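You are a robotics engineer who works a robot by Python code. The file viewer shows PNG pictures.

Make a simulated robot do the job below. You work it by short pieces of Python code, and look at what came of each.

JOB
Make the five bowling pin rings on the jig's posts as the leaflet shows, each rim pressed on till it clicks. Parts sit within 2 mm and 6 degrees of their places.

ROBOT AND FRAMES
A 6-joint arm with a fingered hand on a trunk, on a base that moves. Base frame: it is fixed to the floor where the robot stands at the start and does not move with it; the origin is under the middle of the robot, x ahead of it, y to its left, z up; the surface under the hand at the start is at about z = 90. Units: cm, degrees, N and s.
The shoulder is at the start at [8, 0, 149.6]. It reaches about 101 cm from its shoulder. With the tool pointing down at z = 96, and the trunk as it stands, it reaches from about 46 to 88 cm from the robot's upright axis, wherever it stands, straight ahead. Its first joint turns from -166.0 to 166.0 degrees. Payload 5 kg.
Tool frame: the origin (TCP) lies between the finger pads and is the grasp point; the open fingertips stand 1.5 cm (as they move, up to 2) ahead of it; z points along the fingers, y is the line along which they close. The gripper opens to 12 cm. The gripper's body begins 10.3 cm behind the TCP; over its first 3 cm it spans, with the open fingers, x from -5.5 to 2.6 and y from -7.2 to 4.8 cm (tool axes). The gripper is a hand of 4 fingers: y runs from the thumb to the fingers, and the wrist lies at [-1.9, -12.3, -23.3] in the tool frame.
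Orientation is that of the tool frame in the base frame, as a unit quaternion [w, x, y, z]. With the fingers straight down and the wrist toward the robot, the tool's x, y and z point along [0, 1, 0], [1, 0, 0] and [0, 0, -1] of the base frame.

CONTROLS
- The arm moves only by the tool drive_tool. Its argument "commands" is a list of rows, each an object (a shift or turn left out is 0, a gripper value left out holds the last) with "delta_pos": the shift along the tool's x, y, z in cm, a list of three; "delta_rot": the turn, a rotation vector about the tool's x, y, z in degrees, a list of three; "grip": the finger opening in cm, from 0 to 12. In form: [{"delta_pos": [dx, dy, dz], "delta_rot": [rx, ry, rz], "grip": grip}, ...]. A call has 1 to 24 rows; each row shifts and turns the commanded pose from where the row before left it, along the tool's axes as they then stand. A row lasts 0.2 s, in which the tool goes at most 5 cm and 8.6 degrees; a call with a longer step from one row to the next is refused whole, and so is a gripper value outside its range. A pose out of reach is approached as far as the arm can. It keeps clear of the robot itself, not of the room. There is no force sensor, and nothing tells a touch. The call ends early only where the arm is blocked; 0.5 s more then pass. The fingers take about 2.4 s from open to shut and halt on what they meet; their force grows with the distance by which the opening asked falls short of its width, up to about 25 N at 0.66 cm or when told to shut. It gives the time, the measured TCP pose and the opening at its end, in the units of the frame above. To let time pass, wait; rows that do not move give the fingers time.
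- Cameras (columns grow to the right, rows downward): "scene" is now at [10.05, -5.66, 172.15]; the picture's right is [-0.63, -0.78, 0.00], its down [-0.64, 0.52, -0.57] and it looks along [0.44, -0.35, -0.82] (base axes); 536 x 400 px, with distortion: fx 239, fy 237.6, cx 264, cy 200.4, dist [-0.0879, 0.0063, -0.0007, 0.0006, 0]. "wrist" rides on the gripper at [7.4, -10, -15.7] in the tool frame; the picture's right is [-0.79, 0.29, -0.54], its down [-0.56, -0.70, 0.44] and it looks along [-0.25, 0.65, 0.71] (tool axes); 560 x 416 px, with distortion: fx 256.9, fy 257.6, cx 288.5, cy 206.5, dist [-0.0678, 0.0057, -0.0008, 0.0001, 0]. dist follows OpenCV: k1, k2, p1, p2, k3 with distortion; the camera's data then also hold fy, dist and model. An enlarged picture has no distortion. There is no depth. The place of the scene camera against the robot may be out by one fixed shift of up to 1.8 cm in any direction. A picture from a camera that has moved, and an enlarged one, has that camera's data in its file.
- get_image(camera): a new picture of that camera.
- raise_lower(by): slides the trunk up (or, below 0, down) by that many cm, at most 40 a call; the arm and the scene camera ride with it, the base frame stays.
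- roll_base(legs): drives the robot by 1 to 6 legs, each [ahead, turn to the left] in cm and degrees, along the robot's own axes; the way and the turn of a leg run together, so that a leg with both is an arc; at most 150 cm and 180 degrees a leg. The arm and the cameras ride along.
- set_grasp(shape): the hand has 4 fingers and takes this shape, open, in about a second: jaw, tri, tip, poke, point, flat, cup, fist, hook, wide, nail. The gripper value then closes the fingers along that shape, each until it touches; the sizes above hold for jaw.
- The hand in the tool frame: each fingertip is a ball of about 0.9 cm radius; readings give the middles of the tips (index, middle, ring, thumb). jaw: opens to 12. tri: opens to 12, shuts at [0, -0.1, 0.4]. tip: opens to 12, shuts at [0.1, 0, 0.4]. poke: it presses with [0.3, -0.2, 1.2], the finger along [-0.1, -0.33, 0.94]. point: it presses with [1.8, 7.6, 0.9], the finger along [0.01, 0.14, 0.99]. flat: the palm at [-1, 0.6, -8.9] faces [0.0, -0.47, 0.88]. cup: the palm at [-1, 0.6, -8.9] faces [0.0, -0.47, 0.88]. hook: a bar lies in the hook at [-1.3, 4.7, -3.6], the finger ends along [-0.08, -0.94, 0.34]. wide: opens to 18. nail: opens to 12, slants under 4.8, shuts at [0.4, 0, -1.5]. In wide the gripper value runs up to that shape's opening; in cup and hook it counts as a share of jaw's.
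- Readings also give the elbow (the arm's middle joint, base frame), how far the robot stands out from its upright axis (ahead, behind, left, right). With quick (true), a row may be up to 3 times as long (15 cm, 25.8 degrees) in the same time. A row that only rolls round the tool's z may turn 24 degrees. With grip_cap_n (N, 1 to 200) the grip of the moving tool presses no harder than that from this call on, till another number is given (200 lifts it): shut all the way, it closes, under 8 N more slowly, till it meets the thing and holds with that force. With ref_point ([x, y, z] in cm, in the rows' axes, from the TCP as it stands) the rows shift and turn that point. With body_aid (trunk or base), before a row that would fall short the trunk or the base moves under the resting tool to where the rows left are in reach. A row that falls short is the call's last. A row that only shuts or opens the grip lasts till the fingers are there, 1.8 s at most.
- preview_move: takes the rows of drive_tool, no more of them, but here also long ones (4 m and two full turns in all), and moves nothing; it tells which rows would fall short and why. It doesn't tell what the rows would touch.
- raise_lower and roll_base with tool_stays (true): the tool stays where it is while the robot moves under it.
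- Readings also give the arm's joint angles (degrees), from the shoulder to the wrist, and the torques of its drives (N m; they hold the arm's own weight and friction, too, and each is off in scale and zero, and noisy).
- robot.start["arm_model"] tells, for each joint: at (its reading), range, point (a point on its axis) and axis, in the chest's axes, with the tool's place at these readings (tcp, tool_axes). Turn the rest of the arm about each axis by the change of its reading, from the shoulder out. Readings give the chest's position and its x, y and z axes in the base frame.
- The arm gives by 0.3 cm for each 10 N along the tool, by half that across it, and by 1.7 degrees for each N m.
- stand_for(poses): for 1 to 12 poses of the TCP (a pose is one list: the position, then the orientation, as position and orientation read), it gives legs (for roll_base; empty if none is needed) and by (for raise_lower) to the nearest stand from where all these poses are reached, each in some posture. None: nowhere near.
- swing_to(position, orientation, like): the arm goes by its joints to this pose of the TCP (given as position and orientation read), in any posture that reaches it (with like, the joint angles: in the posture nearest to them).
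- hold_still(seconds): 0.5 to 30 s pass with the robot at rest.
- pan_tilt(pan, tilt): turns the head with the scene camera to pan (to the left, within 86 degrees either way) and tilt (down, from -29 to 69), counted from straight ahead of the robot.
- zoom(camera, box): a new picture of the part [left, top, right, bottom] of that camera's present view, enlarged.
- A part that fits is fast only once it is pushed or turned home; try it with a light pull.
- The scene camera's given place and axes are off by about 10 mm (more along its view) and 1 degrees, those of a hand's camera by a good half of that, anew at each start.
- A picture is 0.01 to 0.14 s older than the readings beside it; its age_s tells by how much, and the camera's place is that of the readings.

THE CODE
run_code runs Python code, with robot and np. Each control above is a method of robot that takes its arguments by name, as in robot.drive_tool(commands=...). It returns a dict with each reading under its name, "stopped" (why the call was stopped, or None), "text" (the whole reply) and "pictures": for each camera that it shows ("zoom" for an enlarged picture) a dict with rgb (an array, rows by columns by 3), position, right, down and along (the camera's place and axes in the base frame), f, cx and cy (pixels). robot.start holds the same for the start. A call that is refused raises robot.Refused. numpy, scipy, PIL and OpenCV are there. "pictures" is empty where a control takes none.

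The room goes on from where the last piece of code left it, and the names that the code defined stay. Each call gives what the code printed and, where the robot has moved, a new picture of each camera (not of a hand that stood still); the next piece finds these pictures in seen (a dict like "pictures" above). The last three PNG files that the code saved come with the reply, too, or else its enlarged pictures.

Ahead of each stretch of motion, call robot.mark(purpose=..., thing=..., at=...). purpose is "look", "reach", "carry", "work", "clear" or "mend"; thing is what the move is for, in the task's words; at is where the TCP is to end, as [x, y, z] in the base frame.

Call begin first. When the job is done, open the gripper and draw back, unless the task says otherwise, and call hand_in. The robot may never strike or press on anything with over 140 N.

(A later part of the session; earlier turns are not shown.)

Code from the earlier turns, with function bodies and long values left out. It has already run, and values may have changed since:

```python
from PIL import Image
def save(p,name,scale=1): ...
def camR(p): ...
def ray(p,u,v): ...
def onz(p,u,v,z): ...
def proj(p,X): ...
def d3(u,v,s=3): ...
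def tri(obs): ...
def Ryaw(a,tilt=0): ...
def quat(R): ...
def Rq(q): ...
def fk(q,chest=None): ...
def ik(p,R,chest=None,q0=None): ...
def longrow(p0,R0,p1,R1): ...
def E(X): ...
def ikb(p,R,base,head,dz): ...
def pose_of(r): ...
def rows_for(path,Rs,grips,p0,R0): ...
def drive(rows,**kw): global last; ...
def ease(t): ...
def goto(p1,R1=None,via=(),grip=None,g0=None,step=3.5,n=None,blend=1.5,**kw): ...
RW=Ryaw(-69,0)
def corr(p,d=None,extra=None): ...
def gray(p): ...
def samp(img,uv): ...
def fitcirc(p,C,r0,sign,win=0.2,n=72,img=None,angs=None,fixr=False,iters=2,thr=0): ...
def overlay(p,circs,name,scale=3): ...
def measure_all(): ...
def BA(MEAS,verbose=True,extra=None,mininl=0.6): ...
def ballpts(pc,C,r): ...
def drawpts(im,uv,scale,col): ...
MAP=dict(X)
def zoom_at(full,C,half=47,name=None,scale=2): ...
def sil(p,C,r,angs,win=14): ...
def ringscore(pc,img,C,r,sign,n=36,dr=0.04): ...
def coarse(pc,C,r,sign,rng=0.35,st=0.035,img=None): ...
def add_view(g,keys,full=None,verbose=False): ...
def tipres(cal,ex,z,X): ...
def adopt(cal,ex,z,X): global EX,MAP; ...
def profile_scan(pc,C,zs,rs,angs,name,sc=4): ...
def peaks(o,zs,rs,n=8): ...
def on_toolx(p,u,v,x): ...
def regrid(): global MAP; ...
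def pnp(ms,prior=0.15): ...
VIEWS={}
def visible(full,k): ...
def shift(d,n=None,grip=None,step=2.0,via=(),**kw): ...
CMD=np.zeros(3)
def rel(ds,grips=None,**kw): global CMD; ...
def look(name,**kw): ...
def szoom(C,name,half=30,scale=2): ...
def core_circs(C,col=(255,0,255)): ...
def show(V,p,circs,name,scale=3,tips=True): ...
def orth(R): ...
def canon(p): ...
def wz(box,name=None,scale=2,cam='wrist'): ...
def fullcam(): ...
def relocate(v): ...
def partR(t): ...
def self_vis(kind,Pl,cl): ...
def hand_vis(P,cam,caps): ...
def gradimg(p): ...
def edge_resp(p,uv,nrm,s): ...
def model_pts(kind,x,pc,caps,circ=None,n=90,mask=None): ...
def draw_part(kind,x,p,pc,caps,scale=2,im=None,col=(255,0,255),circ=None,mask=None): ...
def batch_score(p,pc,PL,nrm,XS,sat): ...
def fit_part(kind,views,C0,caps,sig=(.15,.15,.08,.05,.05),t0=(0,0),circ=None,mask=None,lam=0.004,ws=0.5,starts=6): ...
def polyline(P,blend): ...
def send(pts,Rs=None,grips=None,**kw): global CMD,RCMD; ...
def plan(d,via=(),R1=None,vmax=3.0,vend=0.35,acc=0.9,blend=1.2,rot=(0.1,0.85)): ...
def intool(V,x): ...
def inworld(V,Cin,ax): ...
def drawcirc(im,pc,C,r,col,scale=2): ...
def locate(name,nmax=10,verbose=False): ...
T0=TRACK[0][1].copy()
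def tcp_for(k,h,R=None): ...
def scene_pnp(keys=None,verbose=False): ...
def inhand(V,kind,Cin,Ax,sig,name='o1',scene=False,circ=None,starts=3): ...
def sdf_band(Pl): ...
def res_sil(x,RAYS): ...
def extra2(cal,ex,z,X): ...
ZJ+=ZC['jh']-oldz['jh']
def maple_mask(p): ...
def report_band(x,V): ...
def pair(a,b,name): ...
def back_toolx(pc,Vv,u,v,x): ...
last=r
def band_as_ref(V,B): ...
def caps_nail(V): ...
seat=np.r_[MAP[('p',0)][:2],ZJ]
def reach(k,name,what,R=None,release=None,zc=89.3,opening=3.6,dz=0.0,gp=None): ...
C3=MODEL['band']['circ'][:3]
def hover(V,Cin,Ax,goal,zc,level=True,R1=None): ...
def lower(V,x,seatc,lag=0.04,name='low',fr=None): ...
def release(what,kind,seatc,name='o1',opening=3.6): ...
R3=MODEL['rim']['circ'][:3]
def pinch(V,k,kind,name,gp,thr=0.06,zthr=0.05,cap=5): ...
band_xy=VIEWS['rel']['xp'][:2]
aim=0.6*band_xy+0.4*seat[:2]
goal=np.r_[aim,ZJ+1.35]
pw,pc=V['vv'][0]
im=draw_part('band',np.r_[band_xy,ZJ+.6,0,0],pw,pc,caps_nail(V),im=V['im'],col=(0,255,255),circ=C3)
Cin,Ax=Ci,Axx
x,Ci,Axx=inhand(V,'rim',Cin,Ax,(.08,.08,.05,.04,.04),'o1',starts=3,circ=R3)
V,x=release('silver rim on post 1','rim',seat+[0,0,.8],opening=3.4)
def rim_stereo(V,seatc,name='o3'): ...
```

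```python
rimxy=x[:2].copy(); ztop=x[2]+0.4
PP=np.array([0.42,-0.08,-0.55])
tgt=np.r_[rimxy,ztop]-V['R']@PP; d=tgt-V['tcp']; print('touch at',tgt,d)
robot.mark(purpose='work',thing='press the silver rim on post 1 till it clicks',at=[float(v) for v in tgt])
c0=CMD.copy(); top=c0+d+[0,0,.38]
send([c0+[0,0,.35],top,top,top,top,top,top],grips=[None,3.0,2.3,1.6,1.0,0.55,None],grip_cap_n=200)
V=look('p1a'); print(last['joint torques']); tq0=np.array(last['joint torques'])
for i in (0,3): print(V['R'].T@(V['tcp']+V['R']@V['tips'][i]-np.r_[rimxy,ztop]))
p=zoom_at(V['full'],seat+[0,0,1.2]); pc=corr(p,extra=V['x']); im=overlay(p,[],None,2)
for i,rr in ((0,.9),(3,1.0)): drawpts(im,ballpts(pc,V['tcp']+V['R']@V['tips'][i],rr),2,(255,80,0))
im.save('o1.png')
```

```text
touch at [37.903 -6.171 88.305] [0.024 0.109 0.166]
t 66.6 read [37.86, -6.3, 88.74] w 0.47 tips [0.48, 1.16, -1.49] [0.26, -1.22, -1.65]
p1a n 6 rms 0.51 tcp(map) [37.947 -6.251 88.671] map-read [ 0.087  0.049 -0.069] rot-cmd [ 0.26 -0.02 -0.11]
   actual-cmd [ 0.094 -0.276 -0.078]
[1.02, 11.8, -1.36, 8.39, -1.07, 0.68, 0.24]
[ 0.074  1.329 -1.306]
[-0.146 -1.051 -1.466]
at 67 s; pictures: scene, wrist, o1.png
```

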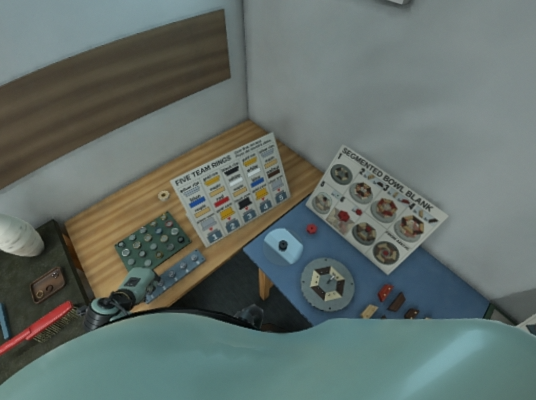

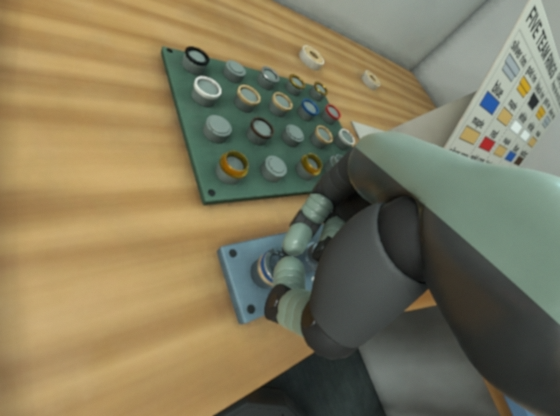

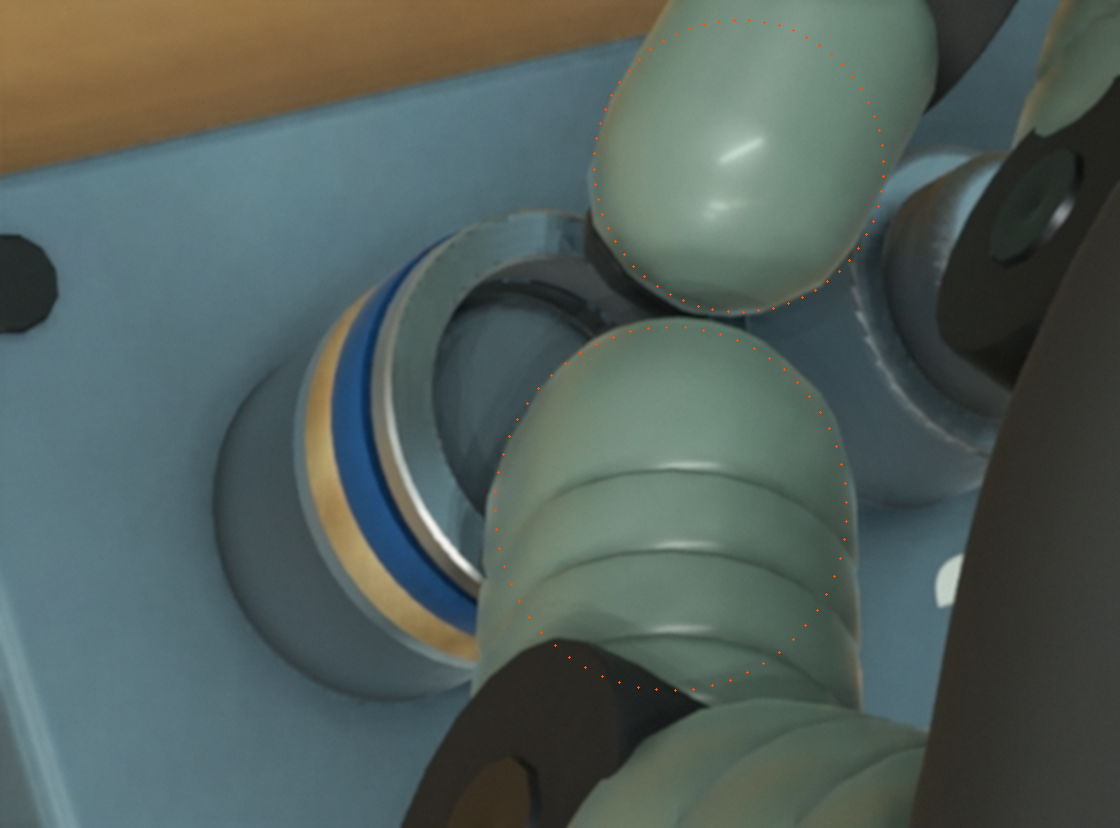

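```python
def jacF(dtq):
    """downward force from the change in joint torques"""
    q=np.array(last['joint angles']); ch=np.array(last['chest axes']).T; p0,R0,_=fk(q,[0,0,0]); J=[]
    for i in range(7):
        q2=q.copy(); q2[i]+=0.1; J.append((fk(q2,[0,0,0])[0]-p0)/np.radians(.1)/100)
    J=np.array(J); w=np.array([0,1,0,1.5,0,0,0]); jz=J[:,2]
    return float(-(w*jz*dtq).sum()/(w*jz*jz).sum())
def caps_press(V):
    t=V['tips']; L=[]
    for s in np.linspace(0,1,5): L.append((V['tcp']+V['R']@(t[3]+s*np.array([0,-2.6,-1.4])),1.1+.15*s))
    L.append((V['tcp']+V['R']@t[0],1.0)); L.append((V['tcp']+V['R']@(t[0]+[0,-.4,.6]),.7)); return L
def rim_z(V,xy,z0,name):
    p=zoom_at(V['full'],np.r_[xy,z0+.2]); pc=corr(p,extra=V['x']); caps=caps_press(V)
    x,info=fit_part('rim',[(p,pc)],np.r_[xy,z0],caps,sig=(.012,.012,.08,.01,.01),starts=2,circ=R3); print('rim height over seat %.3f'%(x[2]-ZJ-.8),x[:2]-xy,info)
    draw_part('rim',x,p,pc,caps,circ=R3).save(name+'.png'); return x
rim_z(V,rimxy,ZJ+.83,'o1')
c0=CMD.copy(); lat=-V['R'][:,1]*0.12+[.03,0,0]
send([c0+lat-[0,0,z] for z in (.2,.42,.62,.82,1.02,1.02)])
print(last['joint torques'],'force',jacF(np.array(last['joint torques'])-tq0))
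V=look('p1b'); rim_z(V,rimxy,ZJ+.83,'o2')
for i in (0,3): print(V['R'].T@(V['tcp']+V['R']@V['tips'][i]-np.r_[rimxy,ztop]))
```

```text
rim height over seat 0.044 [ 0.012 -0.001] {'score': 0.793, 'first': 0.789, 'alt': [], 'n': [98]}
t 68.0 read [37.99, -6.1, 88.11] w 0.63 tips [0.44, 1.18, -1.67] [0.31, -1.38, -1.74]
[0.72, 8.73, -0.92, 5.66, 0.32, 0.27, -0.01] force 7.067749480675524
p1b n 7 rms 0.84 tcp(map) [37.973 -6.121 88.121] map-read [-0.017 -0.021  0.011] rot-cmd [ 0.19 -0.34 -0.15]
   actual-cmd [ 0.132 -0.259  0.391]
rim height over seat -0.021 [ 0.02  -0.001] {'score': 0.76, 'first': 0.762, 'alt': [], 'n': [84]}
[ 0.099  1.237 -0.937]
[-0.031 -1.323 -1.007]
at 68 s; pictures: scene, wrist, o1.png, o2.png
```

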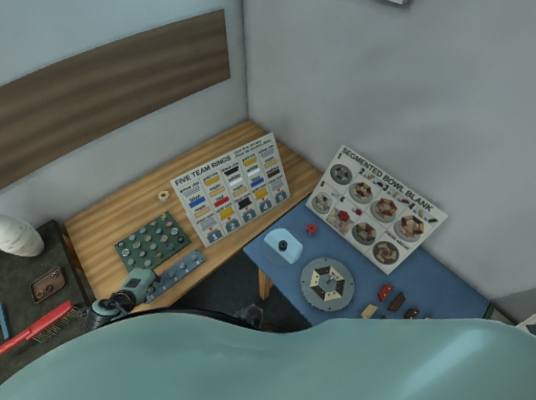

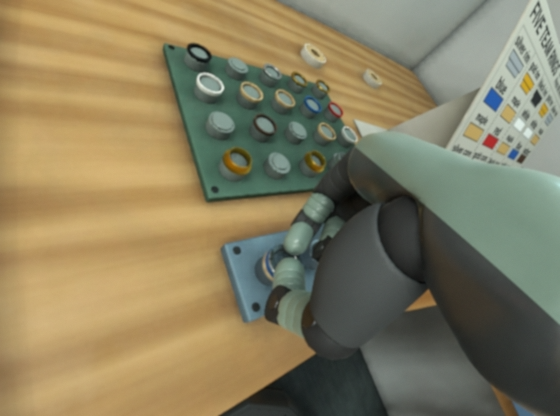

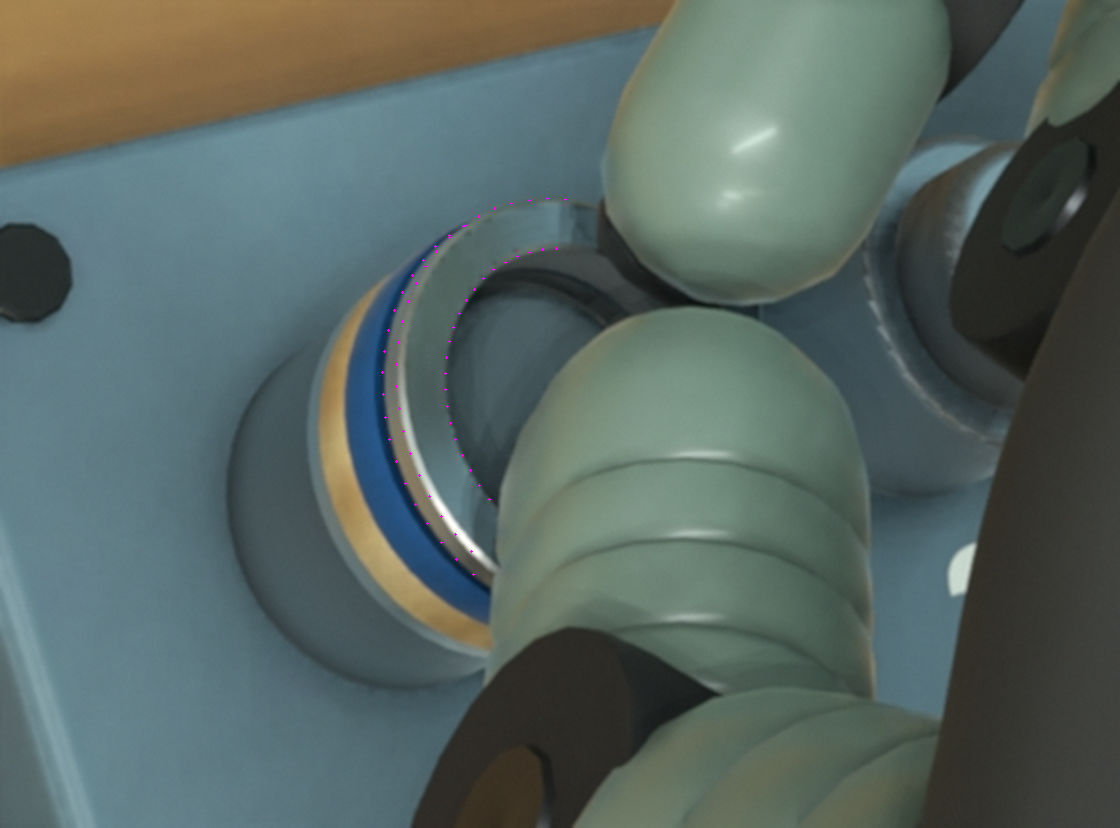

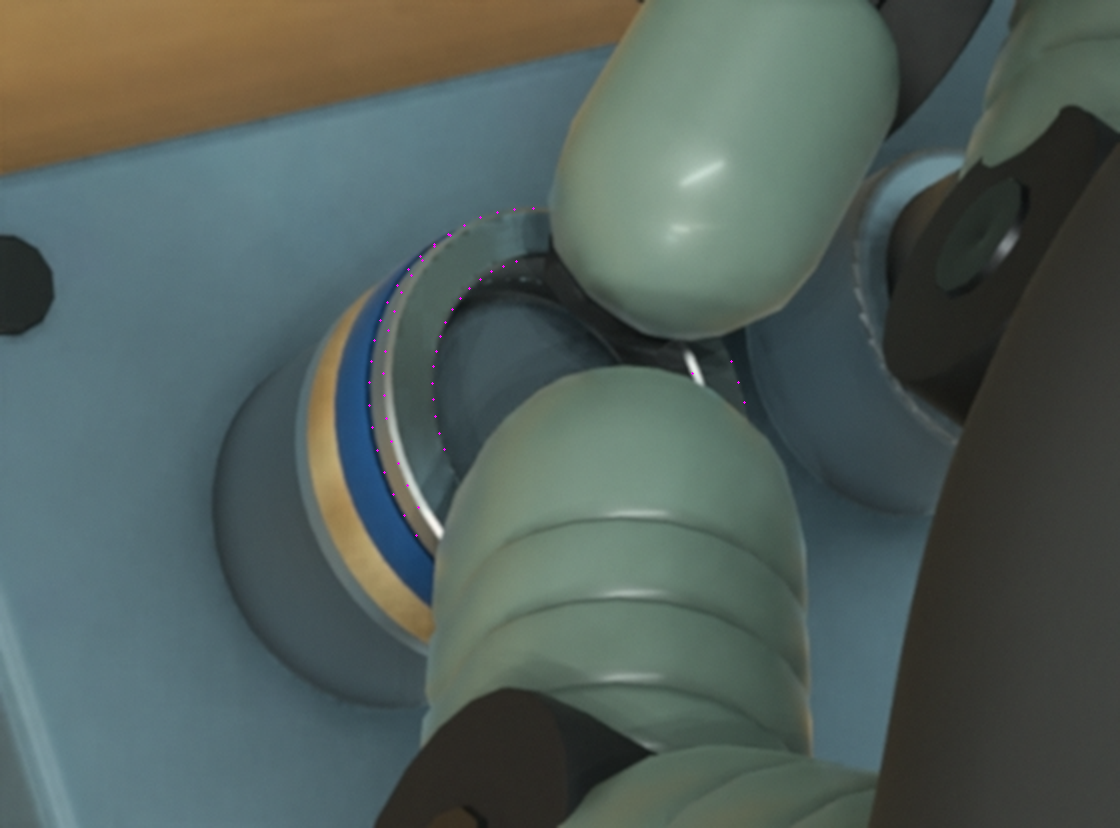

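```python
c0=CMD.copy()
send([c0-[0,0,z] for z in (.2,.4,.4)])
print(last['joint torques'],'force',jacF(np.array(last['joint torques'])-tq0))
V=look('p1c'); rim_z(V,rimxy,ZJ+.8,'o1')
for i in (0,3): print(V['R'].T@(V['tcp']+V['R']@V['tips'][i]-np.r_[rimxy,ztop]))
# up, open, and down to the flange for the light pull
OFFP=np.array([0.10,-0.25,-0.06])
GPR=np.array([0.43,-0.17,-0.29])
tg=np.r_[rimxy,ZJ+.78]-RW@GPR-T0-OFFP; c0=CMD.copy(); top=np.r_[c0[:2],tg[2]+0.55]
robot.mark(purpose='work',thing='check the silver rim on post 1 with a light pull',at=[float(v) for v in tg+T0+OFFP])
send([c0+(top-c0)*.5,top,top,np.r_[tg[:2],top[2]],np.r_[tg[:2],top[2]],tg+[0,0,.27],tg],grips=[None,None,1.2,2.4,3.4,None,None])
V=look('p1d'); p=zoom_at(V['full'],seat+[0,0,1]); pc=corr(p,extra=V['x'])
x,info=fit_part('rim',[(p,pc)],np.r_[rimxy,ZJ+.8],caps_nail(V),sig=(.05,.05,.08,.03,.03),starts=3,circ=R3); print('rim off seat',x[:3]-seat-[0,0,.8],np.degrees(x[3:]),info,intool(V,x)[0])
save(p,'o2.png',2)
```

```text
t 68.7 read [38.01, -6.12, 88.11] w 0.62 tips [0.48, 1.09, -1.51] [0.31, -1.38, -1.74]
[0.29, 5.78, -1.18, 3.06, 1.3, 0.23, 0.11] force 13.805241042308179
p1c n 6 rms 0.39 tcp(map) [37.993 -6.143 88.103] map-read [-0.017 -0.023 -0.007] rot-cmd [ 0.08 -0.65 -0.17]
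   actual-cmd [ 0.152 -0.28   0.774]
rim height over seat -0.022 [ 0.028 -0.003] {'score': 0.763, 'first': 0.761, 'alt': [], 'n': [78]}
[ 0.147  1.171 -0.761]
[-0.023 -1.299 -0.991]
t 71.1 read [38.06, -6.12, 88.16] w 3.43 tips [0.34, 2.56, -1.47] [0.17, -2.68, -1.72]
p1d n 6 rms 0.38 tcp(map) [37.961 -6.243 88.122] map-read [-0.099 -0.123 -0.038] rot-cmd [ 0.31  0.03 -0.13]
   actual-cmd [ 0.135 -0.231 -0.03 ]
rim off seat [ 0.004 -0.015  0.038] [-0.135 -0.001] {'score': 0.765, 'first': 0.765, 'alt': [], 'n': [196]} [ 0.401 -0.13  -0.316]
at 71 s; pictures: scene, wrist, o1.png, o2.png
```

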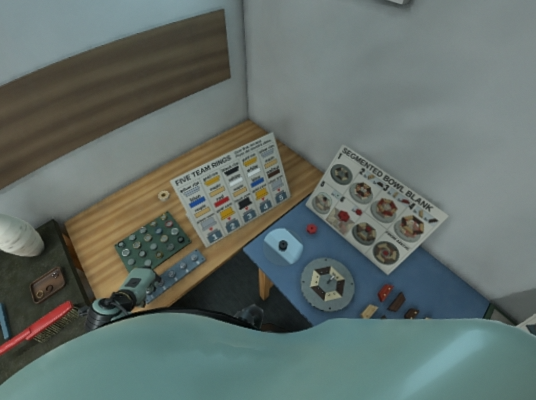

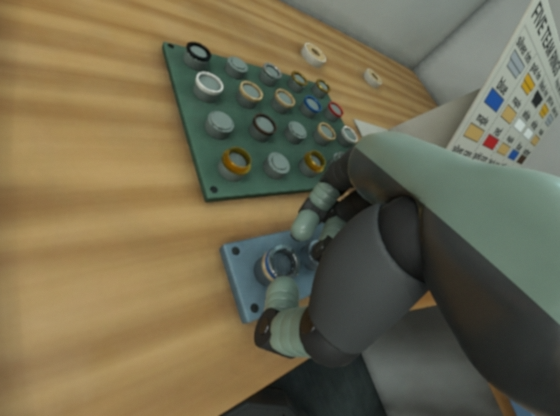

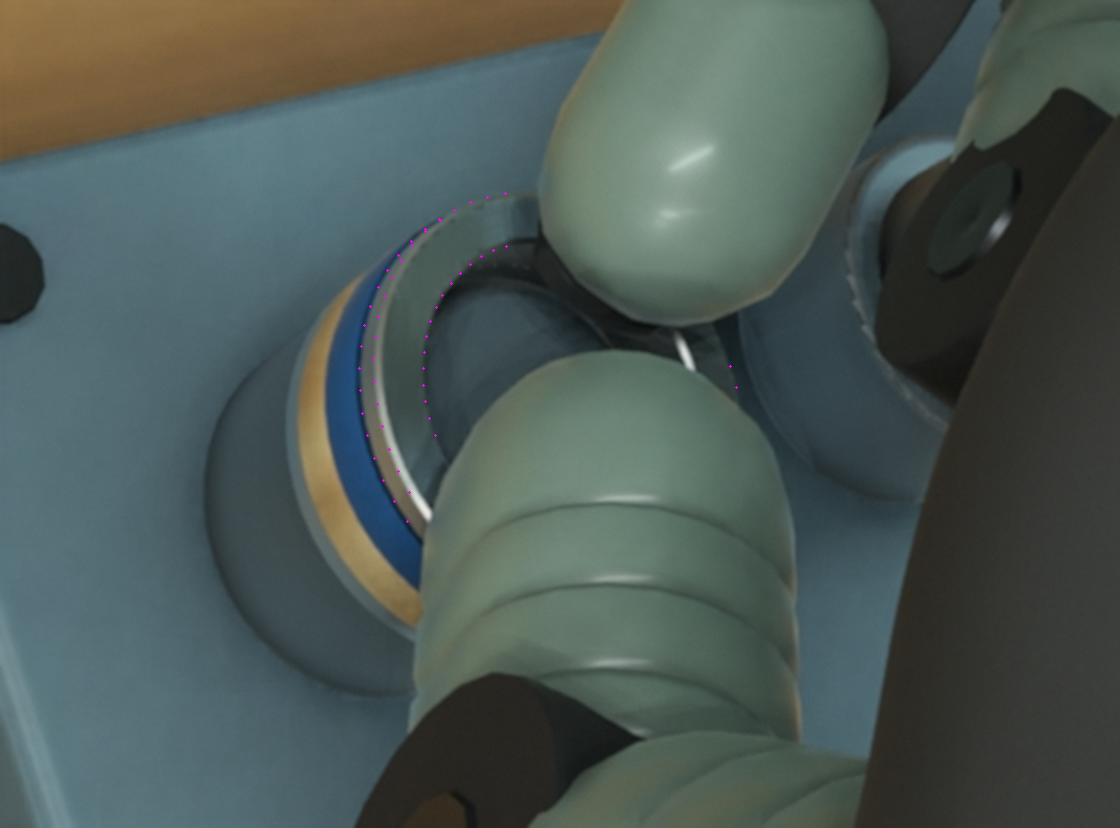

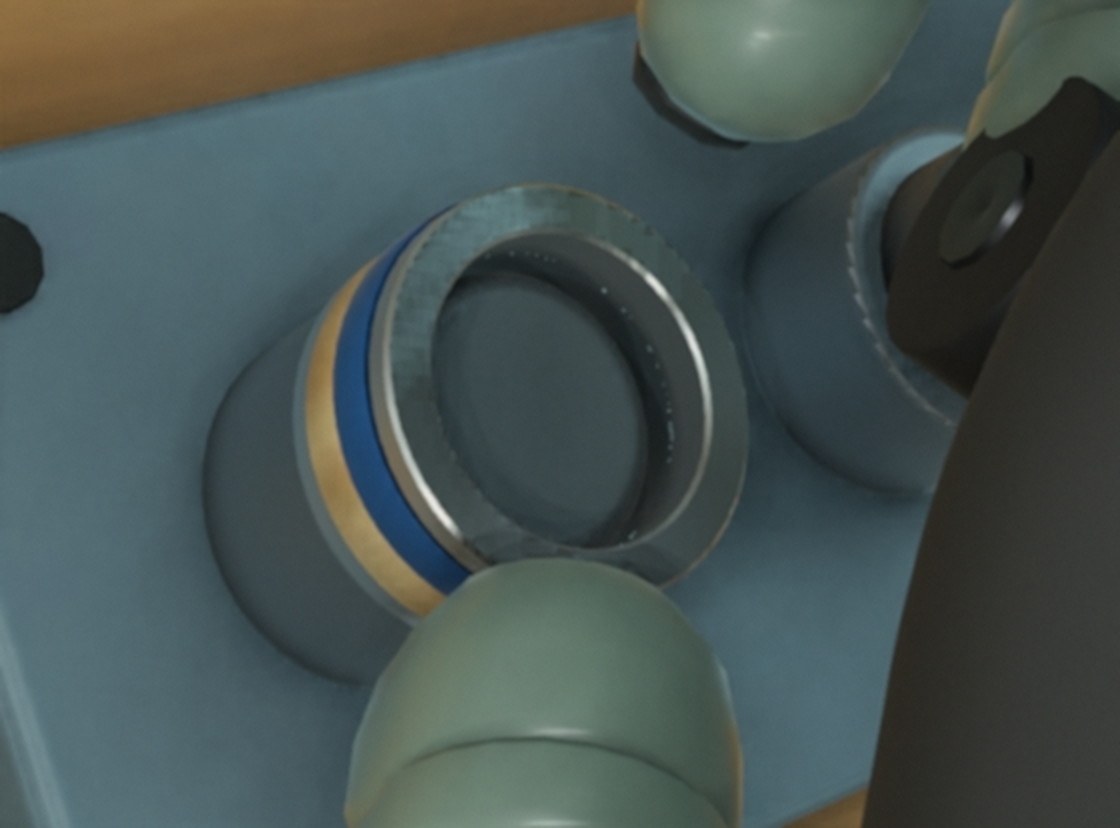

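```python
Vpre=V; ppre=p
send([CMD,CMD,CMD+[0,0,.15],CMD+[0,0,.32]],grips=[0,None,None,None],grip_cap_n=5)
V=look('p1e'); p=zoom_at(V['full'],seat+[0,0,1]); pc=corr(p,extra=V['x']); caps=caps_nail(V)
x,info=fit_part('rim',[(p,pc)],np.r_[seat[:2],ZJ+1.0],caps,sig=(.04,.04,.2,.03,.03),starts=4,circ=R3); print('rim off seat',x[:3]-seat-[0,0,.8],np.degrees(x[3:]),info,intool(V,x)[0],last['joint torques'])
save(p,'o1.png',2); ps=szoom(seat,'o2',half=15)
```

```text
t 73.2 read [38.11, -6.25, 88.42] w 0.87 tips [0.41, 1.69, -1.4] [0.29, -0.94, -1.56]
p1e n 6 rms 0.52 tcp(map) [37.962 -6.3   88.391] map-read [-0.148 -0.05  -0.029] rot-cmd [ 0.3  -0.02 -0.1 ]
   actual-cmd [ 0.136 -0.289 -0.08 ]
rim off seat [-0.014  0.01   0.016] [-0.797  0.582] {'score': 0.762, 'first': 0.739, 'alt': [], 'n': [115]} [ 0.413 -0.212 -0.024] [1.25, 12.52, -1.91, 8.37, -1.36, 0.7, 0.23]
at 74 s; pictures: scene, wrist, o1.png, o2.png
```

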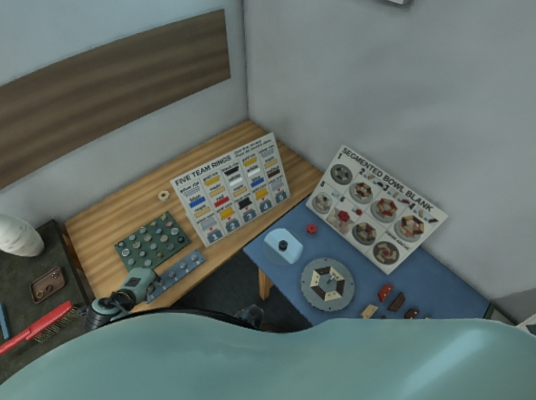

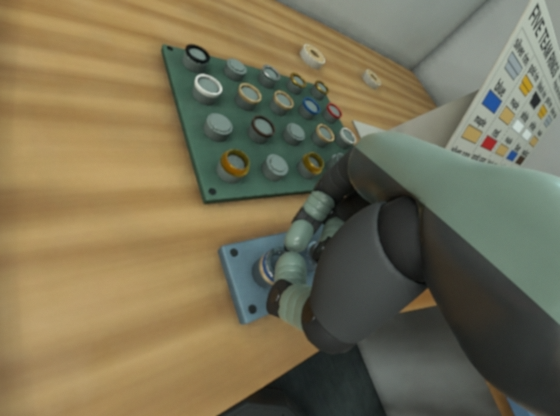

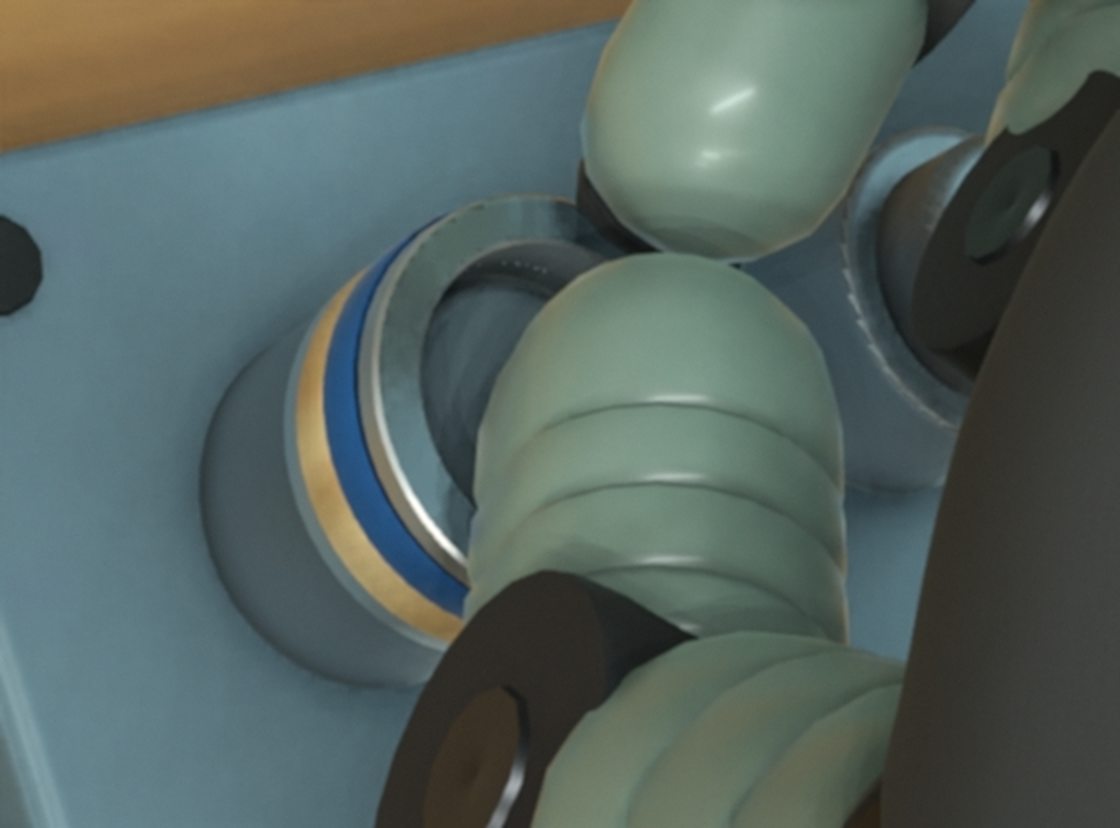

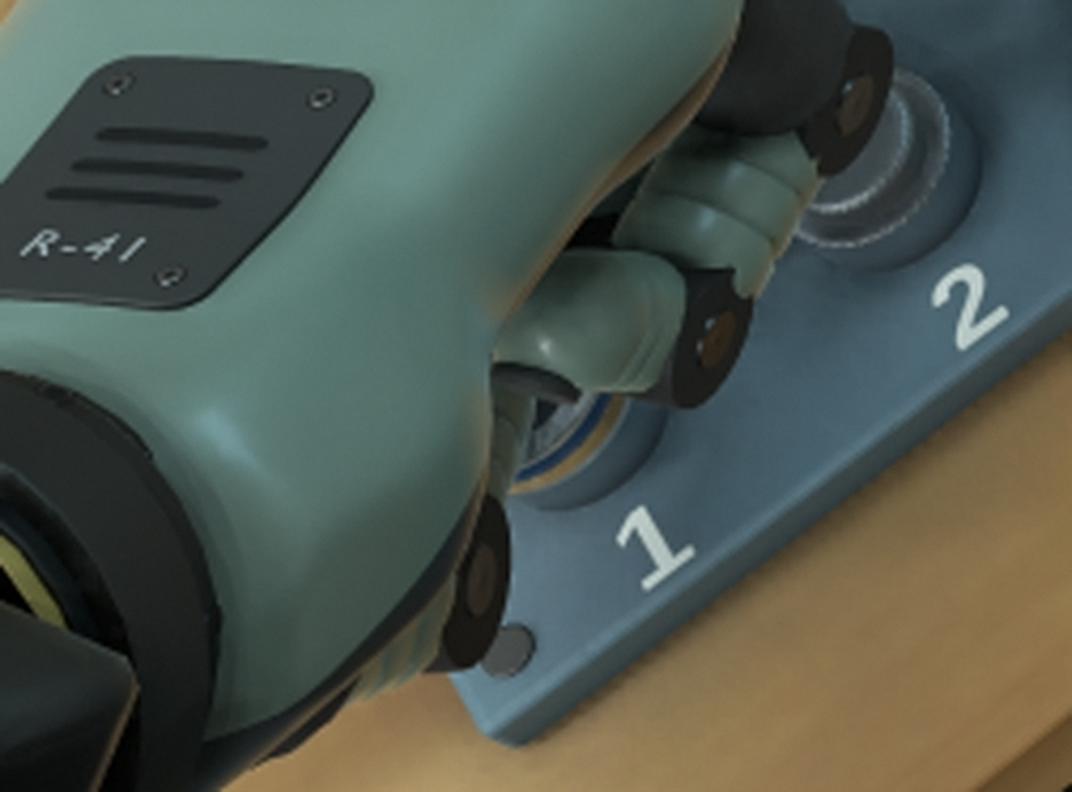

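```python
GPP=np.array([0.42,-0.16,-0.47])
tg=np.r_[seat[:2],ZJ+.8]-V['R']@GPP; d=tg-V['tcp']; d[2]-=0.05; print(d); c0=CMD.copy()
send([c0+[0,0,.1],c0+[d[0],d[1],.1],c0+[d[0],d[1],.1],c0+d*[1,1,.45],c0+d,c0+d],grips=[2.0,3.4,None,None,None,None])
V=look('p1f'); print('rim in tool',intool(V,np.r_[seat[:2],ZJ+.8,0,0])[0])
send([CMD,CMD],grips=[0,None],grip_cap_n=5)
V=look('p1g'); pa=zoom_at(V['full'],seat+[0,0,.8]); Va=V
send([CMD+[0,0,.15],CMD+[0,0,.32]])
V=look('p1h'); pb=zoom_at(V['full'],seat+[0,0,.8]); pc=corr(pb,extra=V['x']); caps=caps_nail(V)
x,info=fit_part('rim',[(pb,pc)],np.r_[seat[:2],ZJ+1.0],caps,sig=(.04,.04,.2,.03,.03),starts=4,circ=R3); print('rim off seat',x[:3]-seat-[0,0,.8],np.degrees(x[3:]),info,intool(V,x)[0],last['joint torques'])
def sbs(ps,name,crop=(80,40,400,390),scale=2.4):
    ims=[Image.fromarray(np.asarray(p['rgb']).astype(np.uint8)).crop(crop) for p in ps]; w,h=ims[0].size
    Image.fromarray(np.hstack([np.asarray(i.resize((int(w*scale),int(h*scale)),Image.LANCZOS)) for i in ims])).save(name)
sbs([pa,pb],'o1.png'); ps=szoom(seat,'o2',half=15)
```

```text
[-0.011  0.038 -0.511]
t 75.7 read [37.98, -6.06, 88.01] w 3.28 tips [0.34, 2.58, -1.54] [0.34, -2.67, -1.61]
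p1f n 6 rms 0.39 tcp(map) [37.934 -6.191 87.919] map-read [-0.046 -0.131 -0.091] rot-cmd [ 0.27  0.05 -0.13]
   actual-cmd [ 0.119 -0.217 -0.041]
rim in tool [ 0.409 -0.088 -0.481]
t 77.4 read [37.95, -6.2, 88.01] w 1.81 tips [0.34, 1.65, -1.41] [0.25, -2.05, -1.6]
p1g n 6 rms 0.41 tcp(map) [37.927 -6.225 87.989] map-read [-0.023 -0.025 -0.021] rot-cmd [ 0.31 -0.05 -0.12]
   actual-cmd [ 0.112 -0.251  0.029]
t 78.1 read [37.95, -6.24, 88.28] w 1.77 tips [0.34, 1.65, -1.41] [0.25, -2.05, -1.6]
p1h n 6 rms 0.36 tcp(map) [37.951 -6.227 88.23 ] map-read [ 0.001  0.013 -0.05 ] rot-cmd [ 0.29 -0.07 -0.09]
   actual-cmd [ 0.136 -0.253 -0.051]
rim off seat [-0.009  0.04   0.202] [-2.602  2.709] {'score': 0.763, 'first': 0.763, 'alt': [], 'n': [148]} [ 0.413 -0.167 -0.372] [1.01, 12.3, -1.12, 8.15, -0.97, 0.64, 0.21]
at 78 s; pictures: scene, wrist, o1.png, o2.png
```

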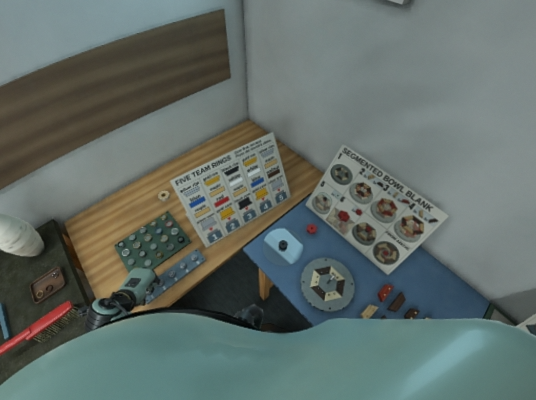

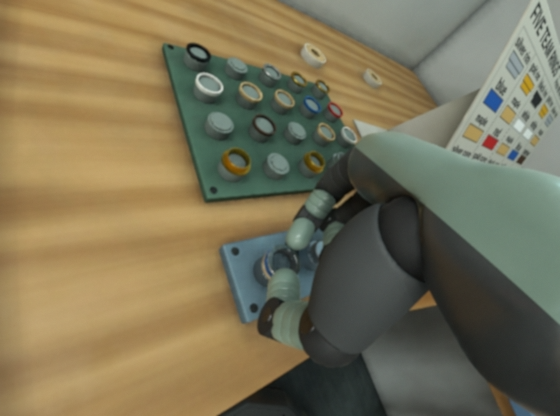

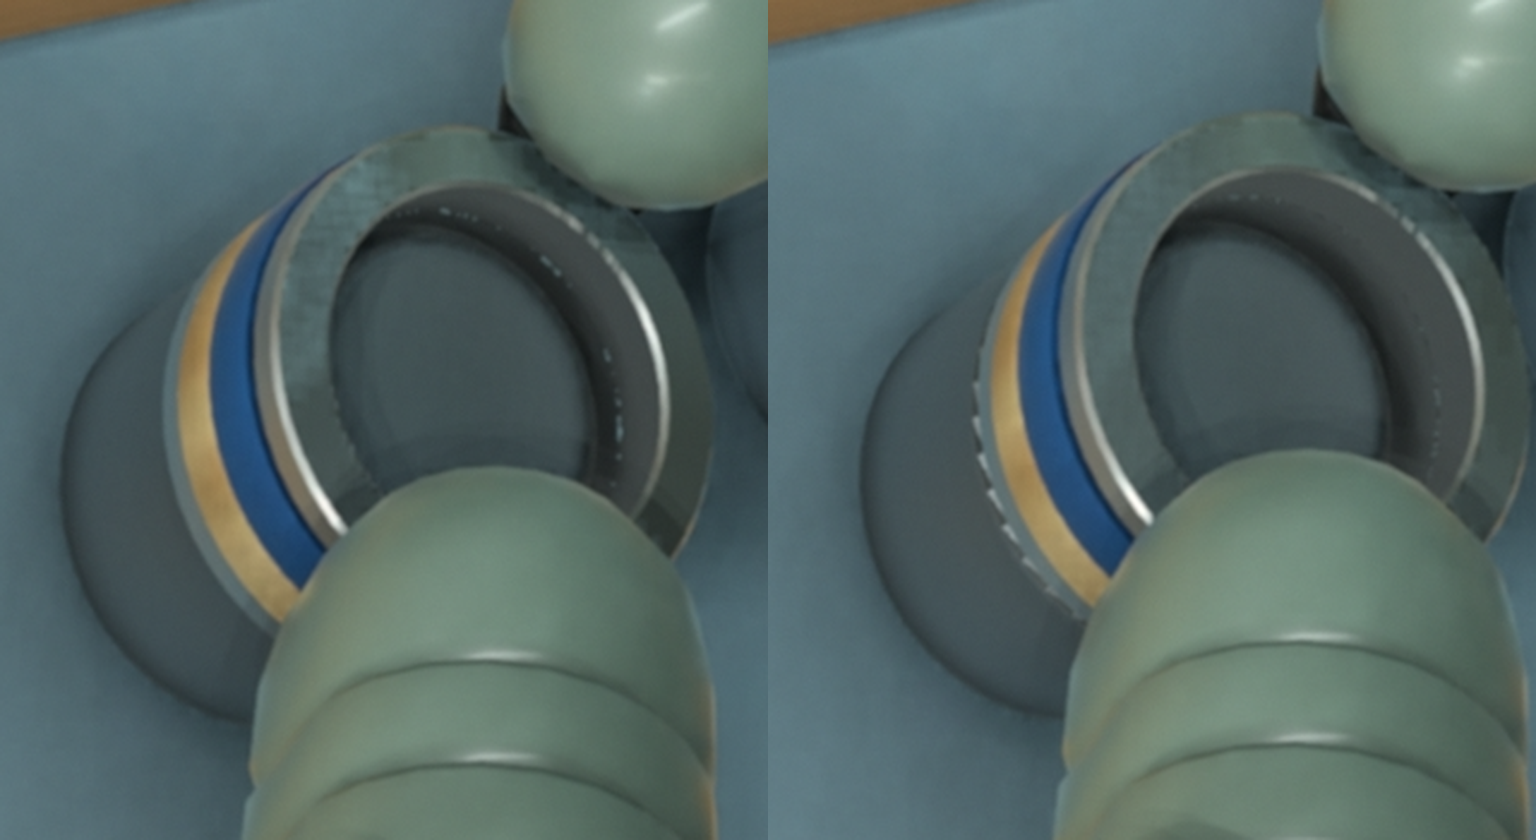

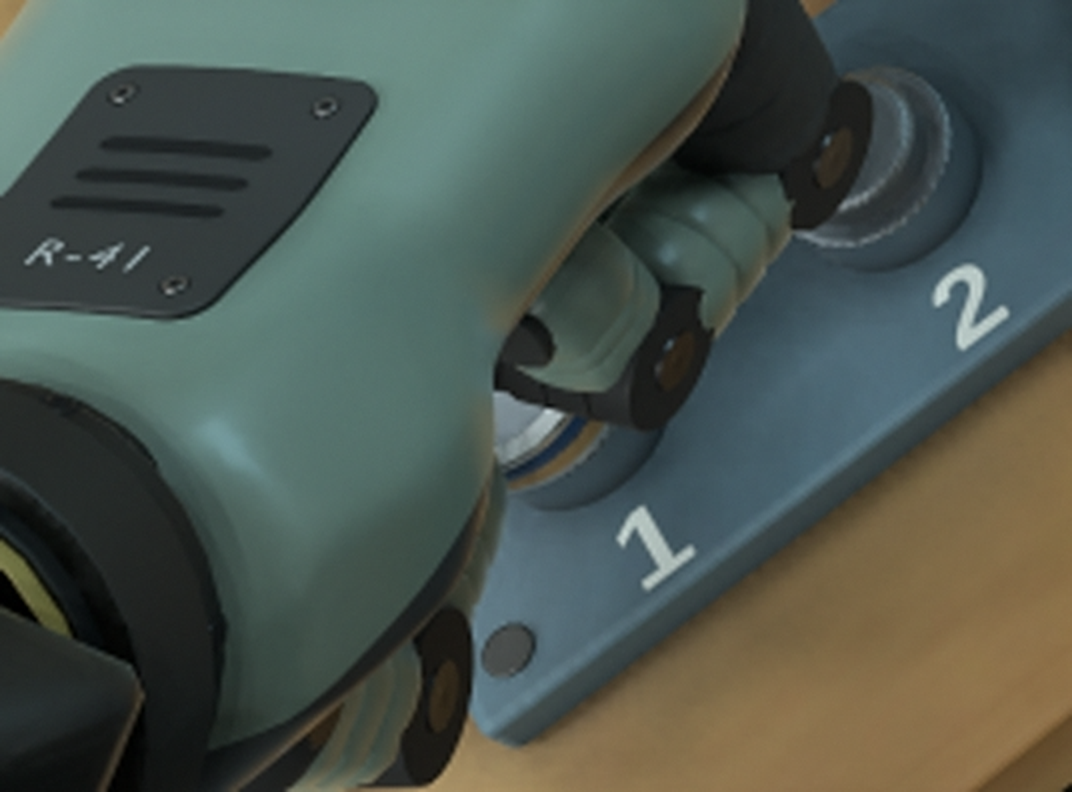

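```python
robot.mark(purpose='work',thing='set ring 1 back down on its post',at=[float(v) for v in V['tcp']-[0,0,.3]])
send([CMD-[0,0,.17],CMD-[0,0,.34]])
V,x=release('finished ring 1','rim',seat+[0,0,.8],opening=3.3)
save(V['pw'],'o1.png',2)
fs,xs=scene_pnp()
pl=wz([160,160,230,255],'o2',2,'scene'); pl2=wz([440,0,560,160],'o3',2)
```

```text
t 78.8 read [37.92, -6.24, 88.14] w 1.77 tips [0.34, 1.65, -1.41] [0.25, -2.05, -1.6]
t 80.3 read [37.94, -6.21, 88.11] w 3.35 tips [0.24, 2.64, -1.46] [0.28, -2.73, -1.58]
rel n 7 rms 0.91 tcp(map) [37.957 -6.207 88.004] map-read [ 0.017  0.003 -0.106] rot-cmd [ 0.29  0.   -0.12]
   actual-cmd [ 0.142 -0.234  0.064]
finished ring 1 off seat [-0.02   0.024 -0.001] [-0.4  0.3] {'score': 0.771, 'first': 0.769, 'alt': [], 'n': [197]}
scene n 11 rms 1.33
at 80 s; pictures: scene, wrist, o1.png, o2.png, o3.png
```

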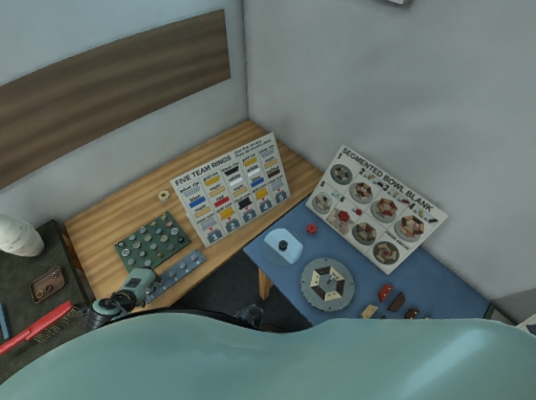

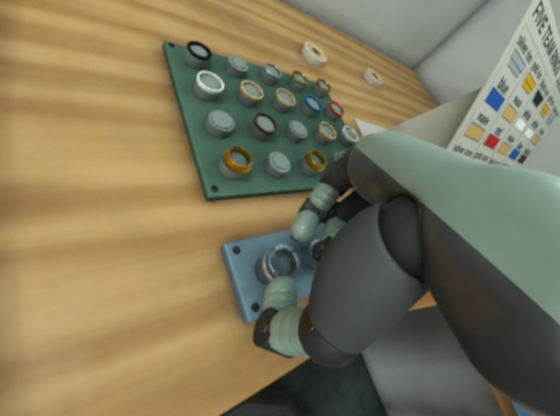

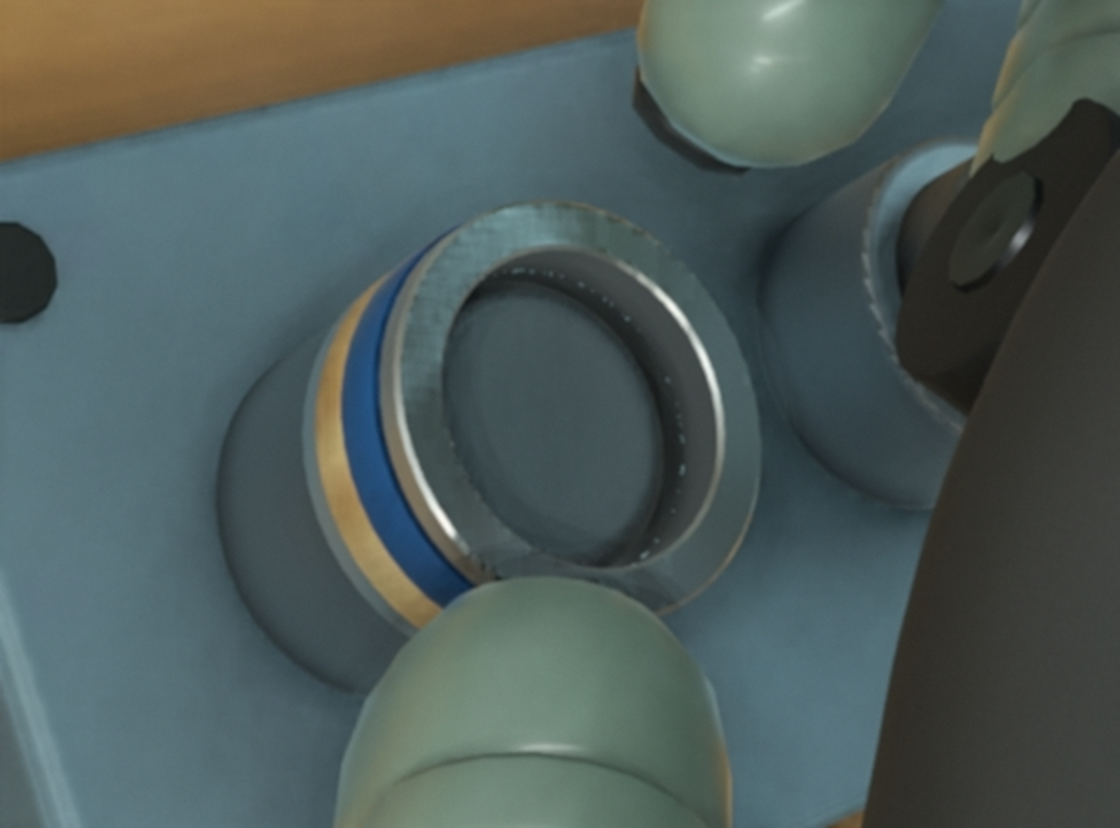

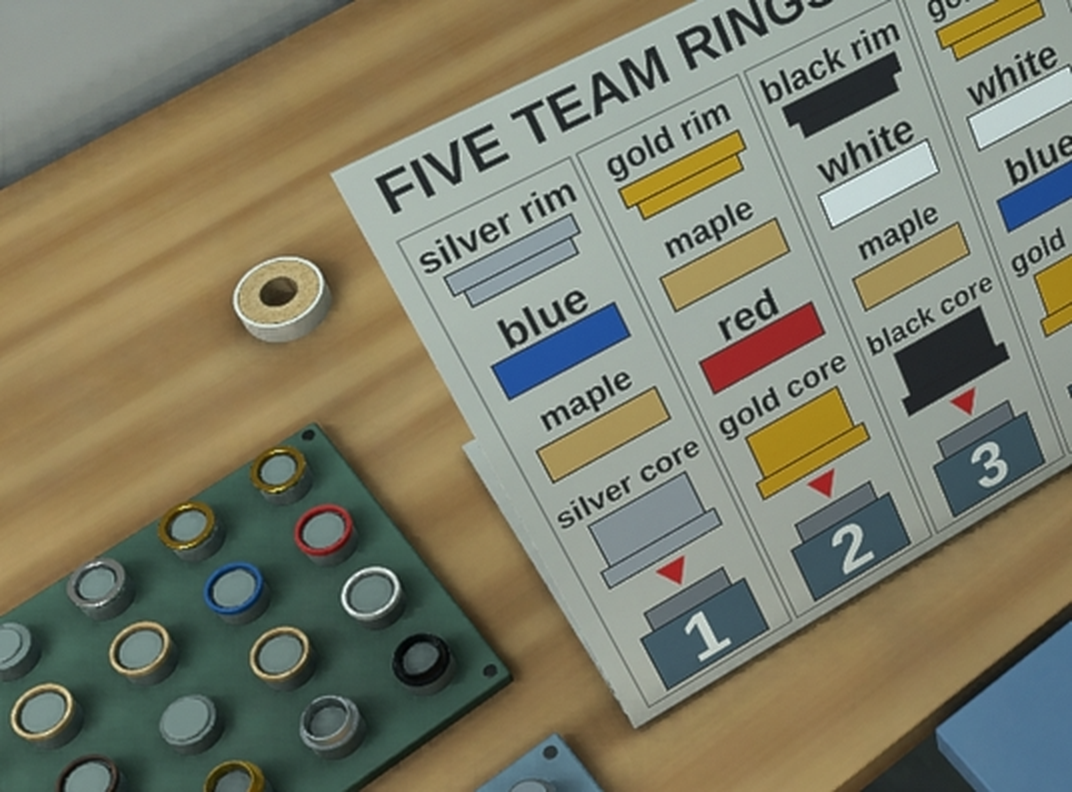

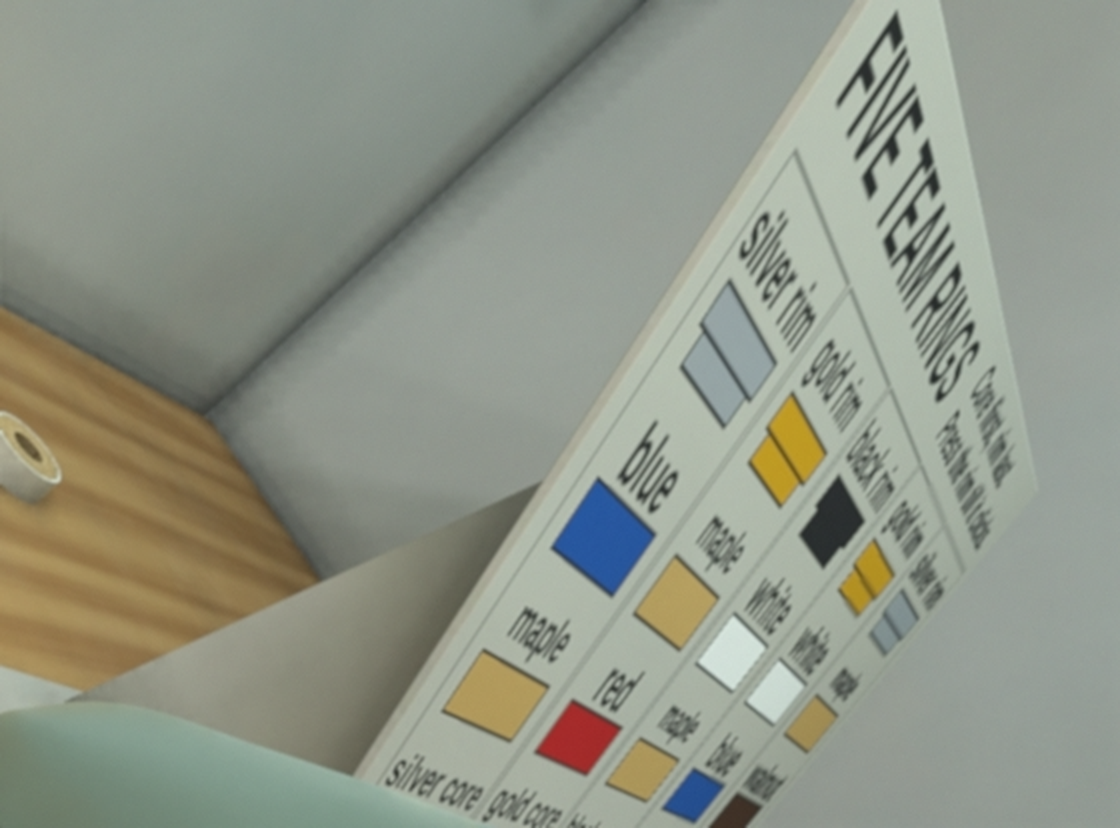

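```python
a=corr(pl,extra=xs); b=corr(pl2,extra=V['x'])
for n,ua,ub in [('frameTL',(398,241),(796,151)),('blueTL',(491,366),(598,479)),('blueBL',(508,399),(553,545))]:
    X,r=tri([(a,*d3(*ua,2)),(b,*d3(*ub,2))]); print(n,E(X),r)
print('bottom-left on table',E(onz(a,*d3(638,728,2),85.03)),E(onz(a,*d3(638,728,2),85.3)),'foot back',E(onz(a,*d3(464,446,2),85.2)))
# plane of left edge in the wrist view
r1=ray(b,*d3(862,0,2)); r2=ray(b,*d3(357,773,2)); n=np.cross(r1,r2); n/=np.linalg.norm(n); o=np.array(b['position'])
oa=np.array(a['position'])
for t in np.linspace(0,1,8):
    u=331+t*(638-331); v=172+t*(728-172); d=ray(a,*d3(u,v,2)); s=(o-oa)@n/(d@n); print(round(t,2),E(oa+s*d))
print('cams',E(oa),E(o))
for k in MAP:
    if k[0] in('p','c','b1','b2','r'): print(k,E(np.r_[MAP[k][:2],0])[:2])
Image.fromarray(np.asarray(pl['rgb']).astype(np.uint8)).resize((pl['rgb'].shape[1]*2,pl['rgb'].shape[0]*2),Image.LANCZOS).save('a.png')
Image.fromarray(np.asarray(pl2['rgb']).astype(np.uint8)).resize((pl2['rgb'].shape[1]*2,pl2['rgb'].shape[0]*2),Image.LANCZOS).save('b.png')
```

```text
frameTL [ 17.274  51.411 108.42 ] [np.float64(0.02), np.float64(0.02)]
blueTL [ 17.838  47.941 102.57 ] [np.float64(0.01), np.float64(0.01)]
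blueBL [ 17.719  47.1   101.111] [np.float64(0.01), np.float64(0.01)]
bottom-left on table [15.013 38.571 85.03 ] [14.986 38.44  85.3  ] foot back [16.998 57.524 85.2  ]
0.0 [ 16.518  53.517 111.486]
0.14 [ 16.332  51.676 108.255]
0.29 [ 16.137  49.746 104.868]
0.43 [ 15.932  47.721 101.314]
0.57 [15.717 45.594 97.58 ]
0.71 [15.491 43.356 93.652]
0.86 [15.252 40.999 89.514]
1.0 [15.001 38.513 85.15 ]
cams [  6.569  -3.35  171.266] [-21.231  35.548 103.827]
('b1', 0) [-10.142  51.62 ]
('b1', 1) [-5.342 51.637]
('b1', 2) [-0.543 51.653]
('b1', 3) [ 4.257 51.67 ]
('b1', 4) [ 9.056 51.687]
('b2', 0) [-10.157  56.227]
('b2', 1) [-5.357 56.244]
('b2', 2) [-0.558 56.26 ]
('b2', 3) [ 4.242 56.277]
('b2', 4) [ 9.041 56.293]
('c', 0) [-10.127  47.014]
('c', 1) [-5.328 47.03 ]
('c', 2) [-0.528 47.047]
('c', 3) [ 4.272 47.063]
('c', 4) [ 9.071 47.08 ]
('p', 0) [-10.092  37.415]
('p', 1) [-5.292 37.435]
('p', 2) [-0.493 37.455]
('p', 3) [ 4.307 37.475]
('p', 4) [ 9.106 37.495]
('r', 0) [-10.172  60.834]
('r', 1) [-5.372 60.85 ]
('r', 2) [-0.573 60.867]
('r', 3) [ 4.227 60.884]
('r', 4) [ 9.027 60.9  ]
at 80 s; pictures: a.png, b.png
```

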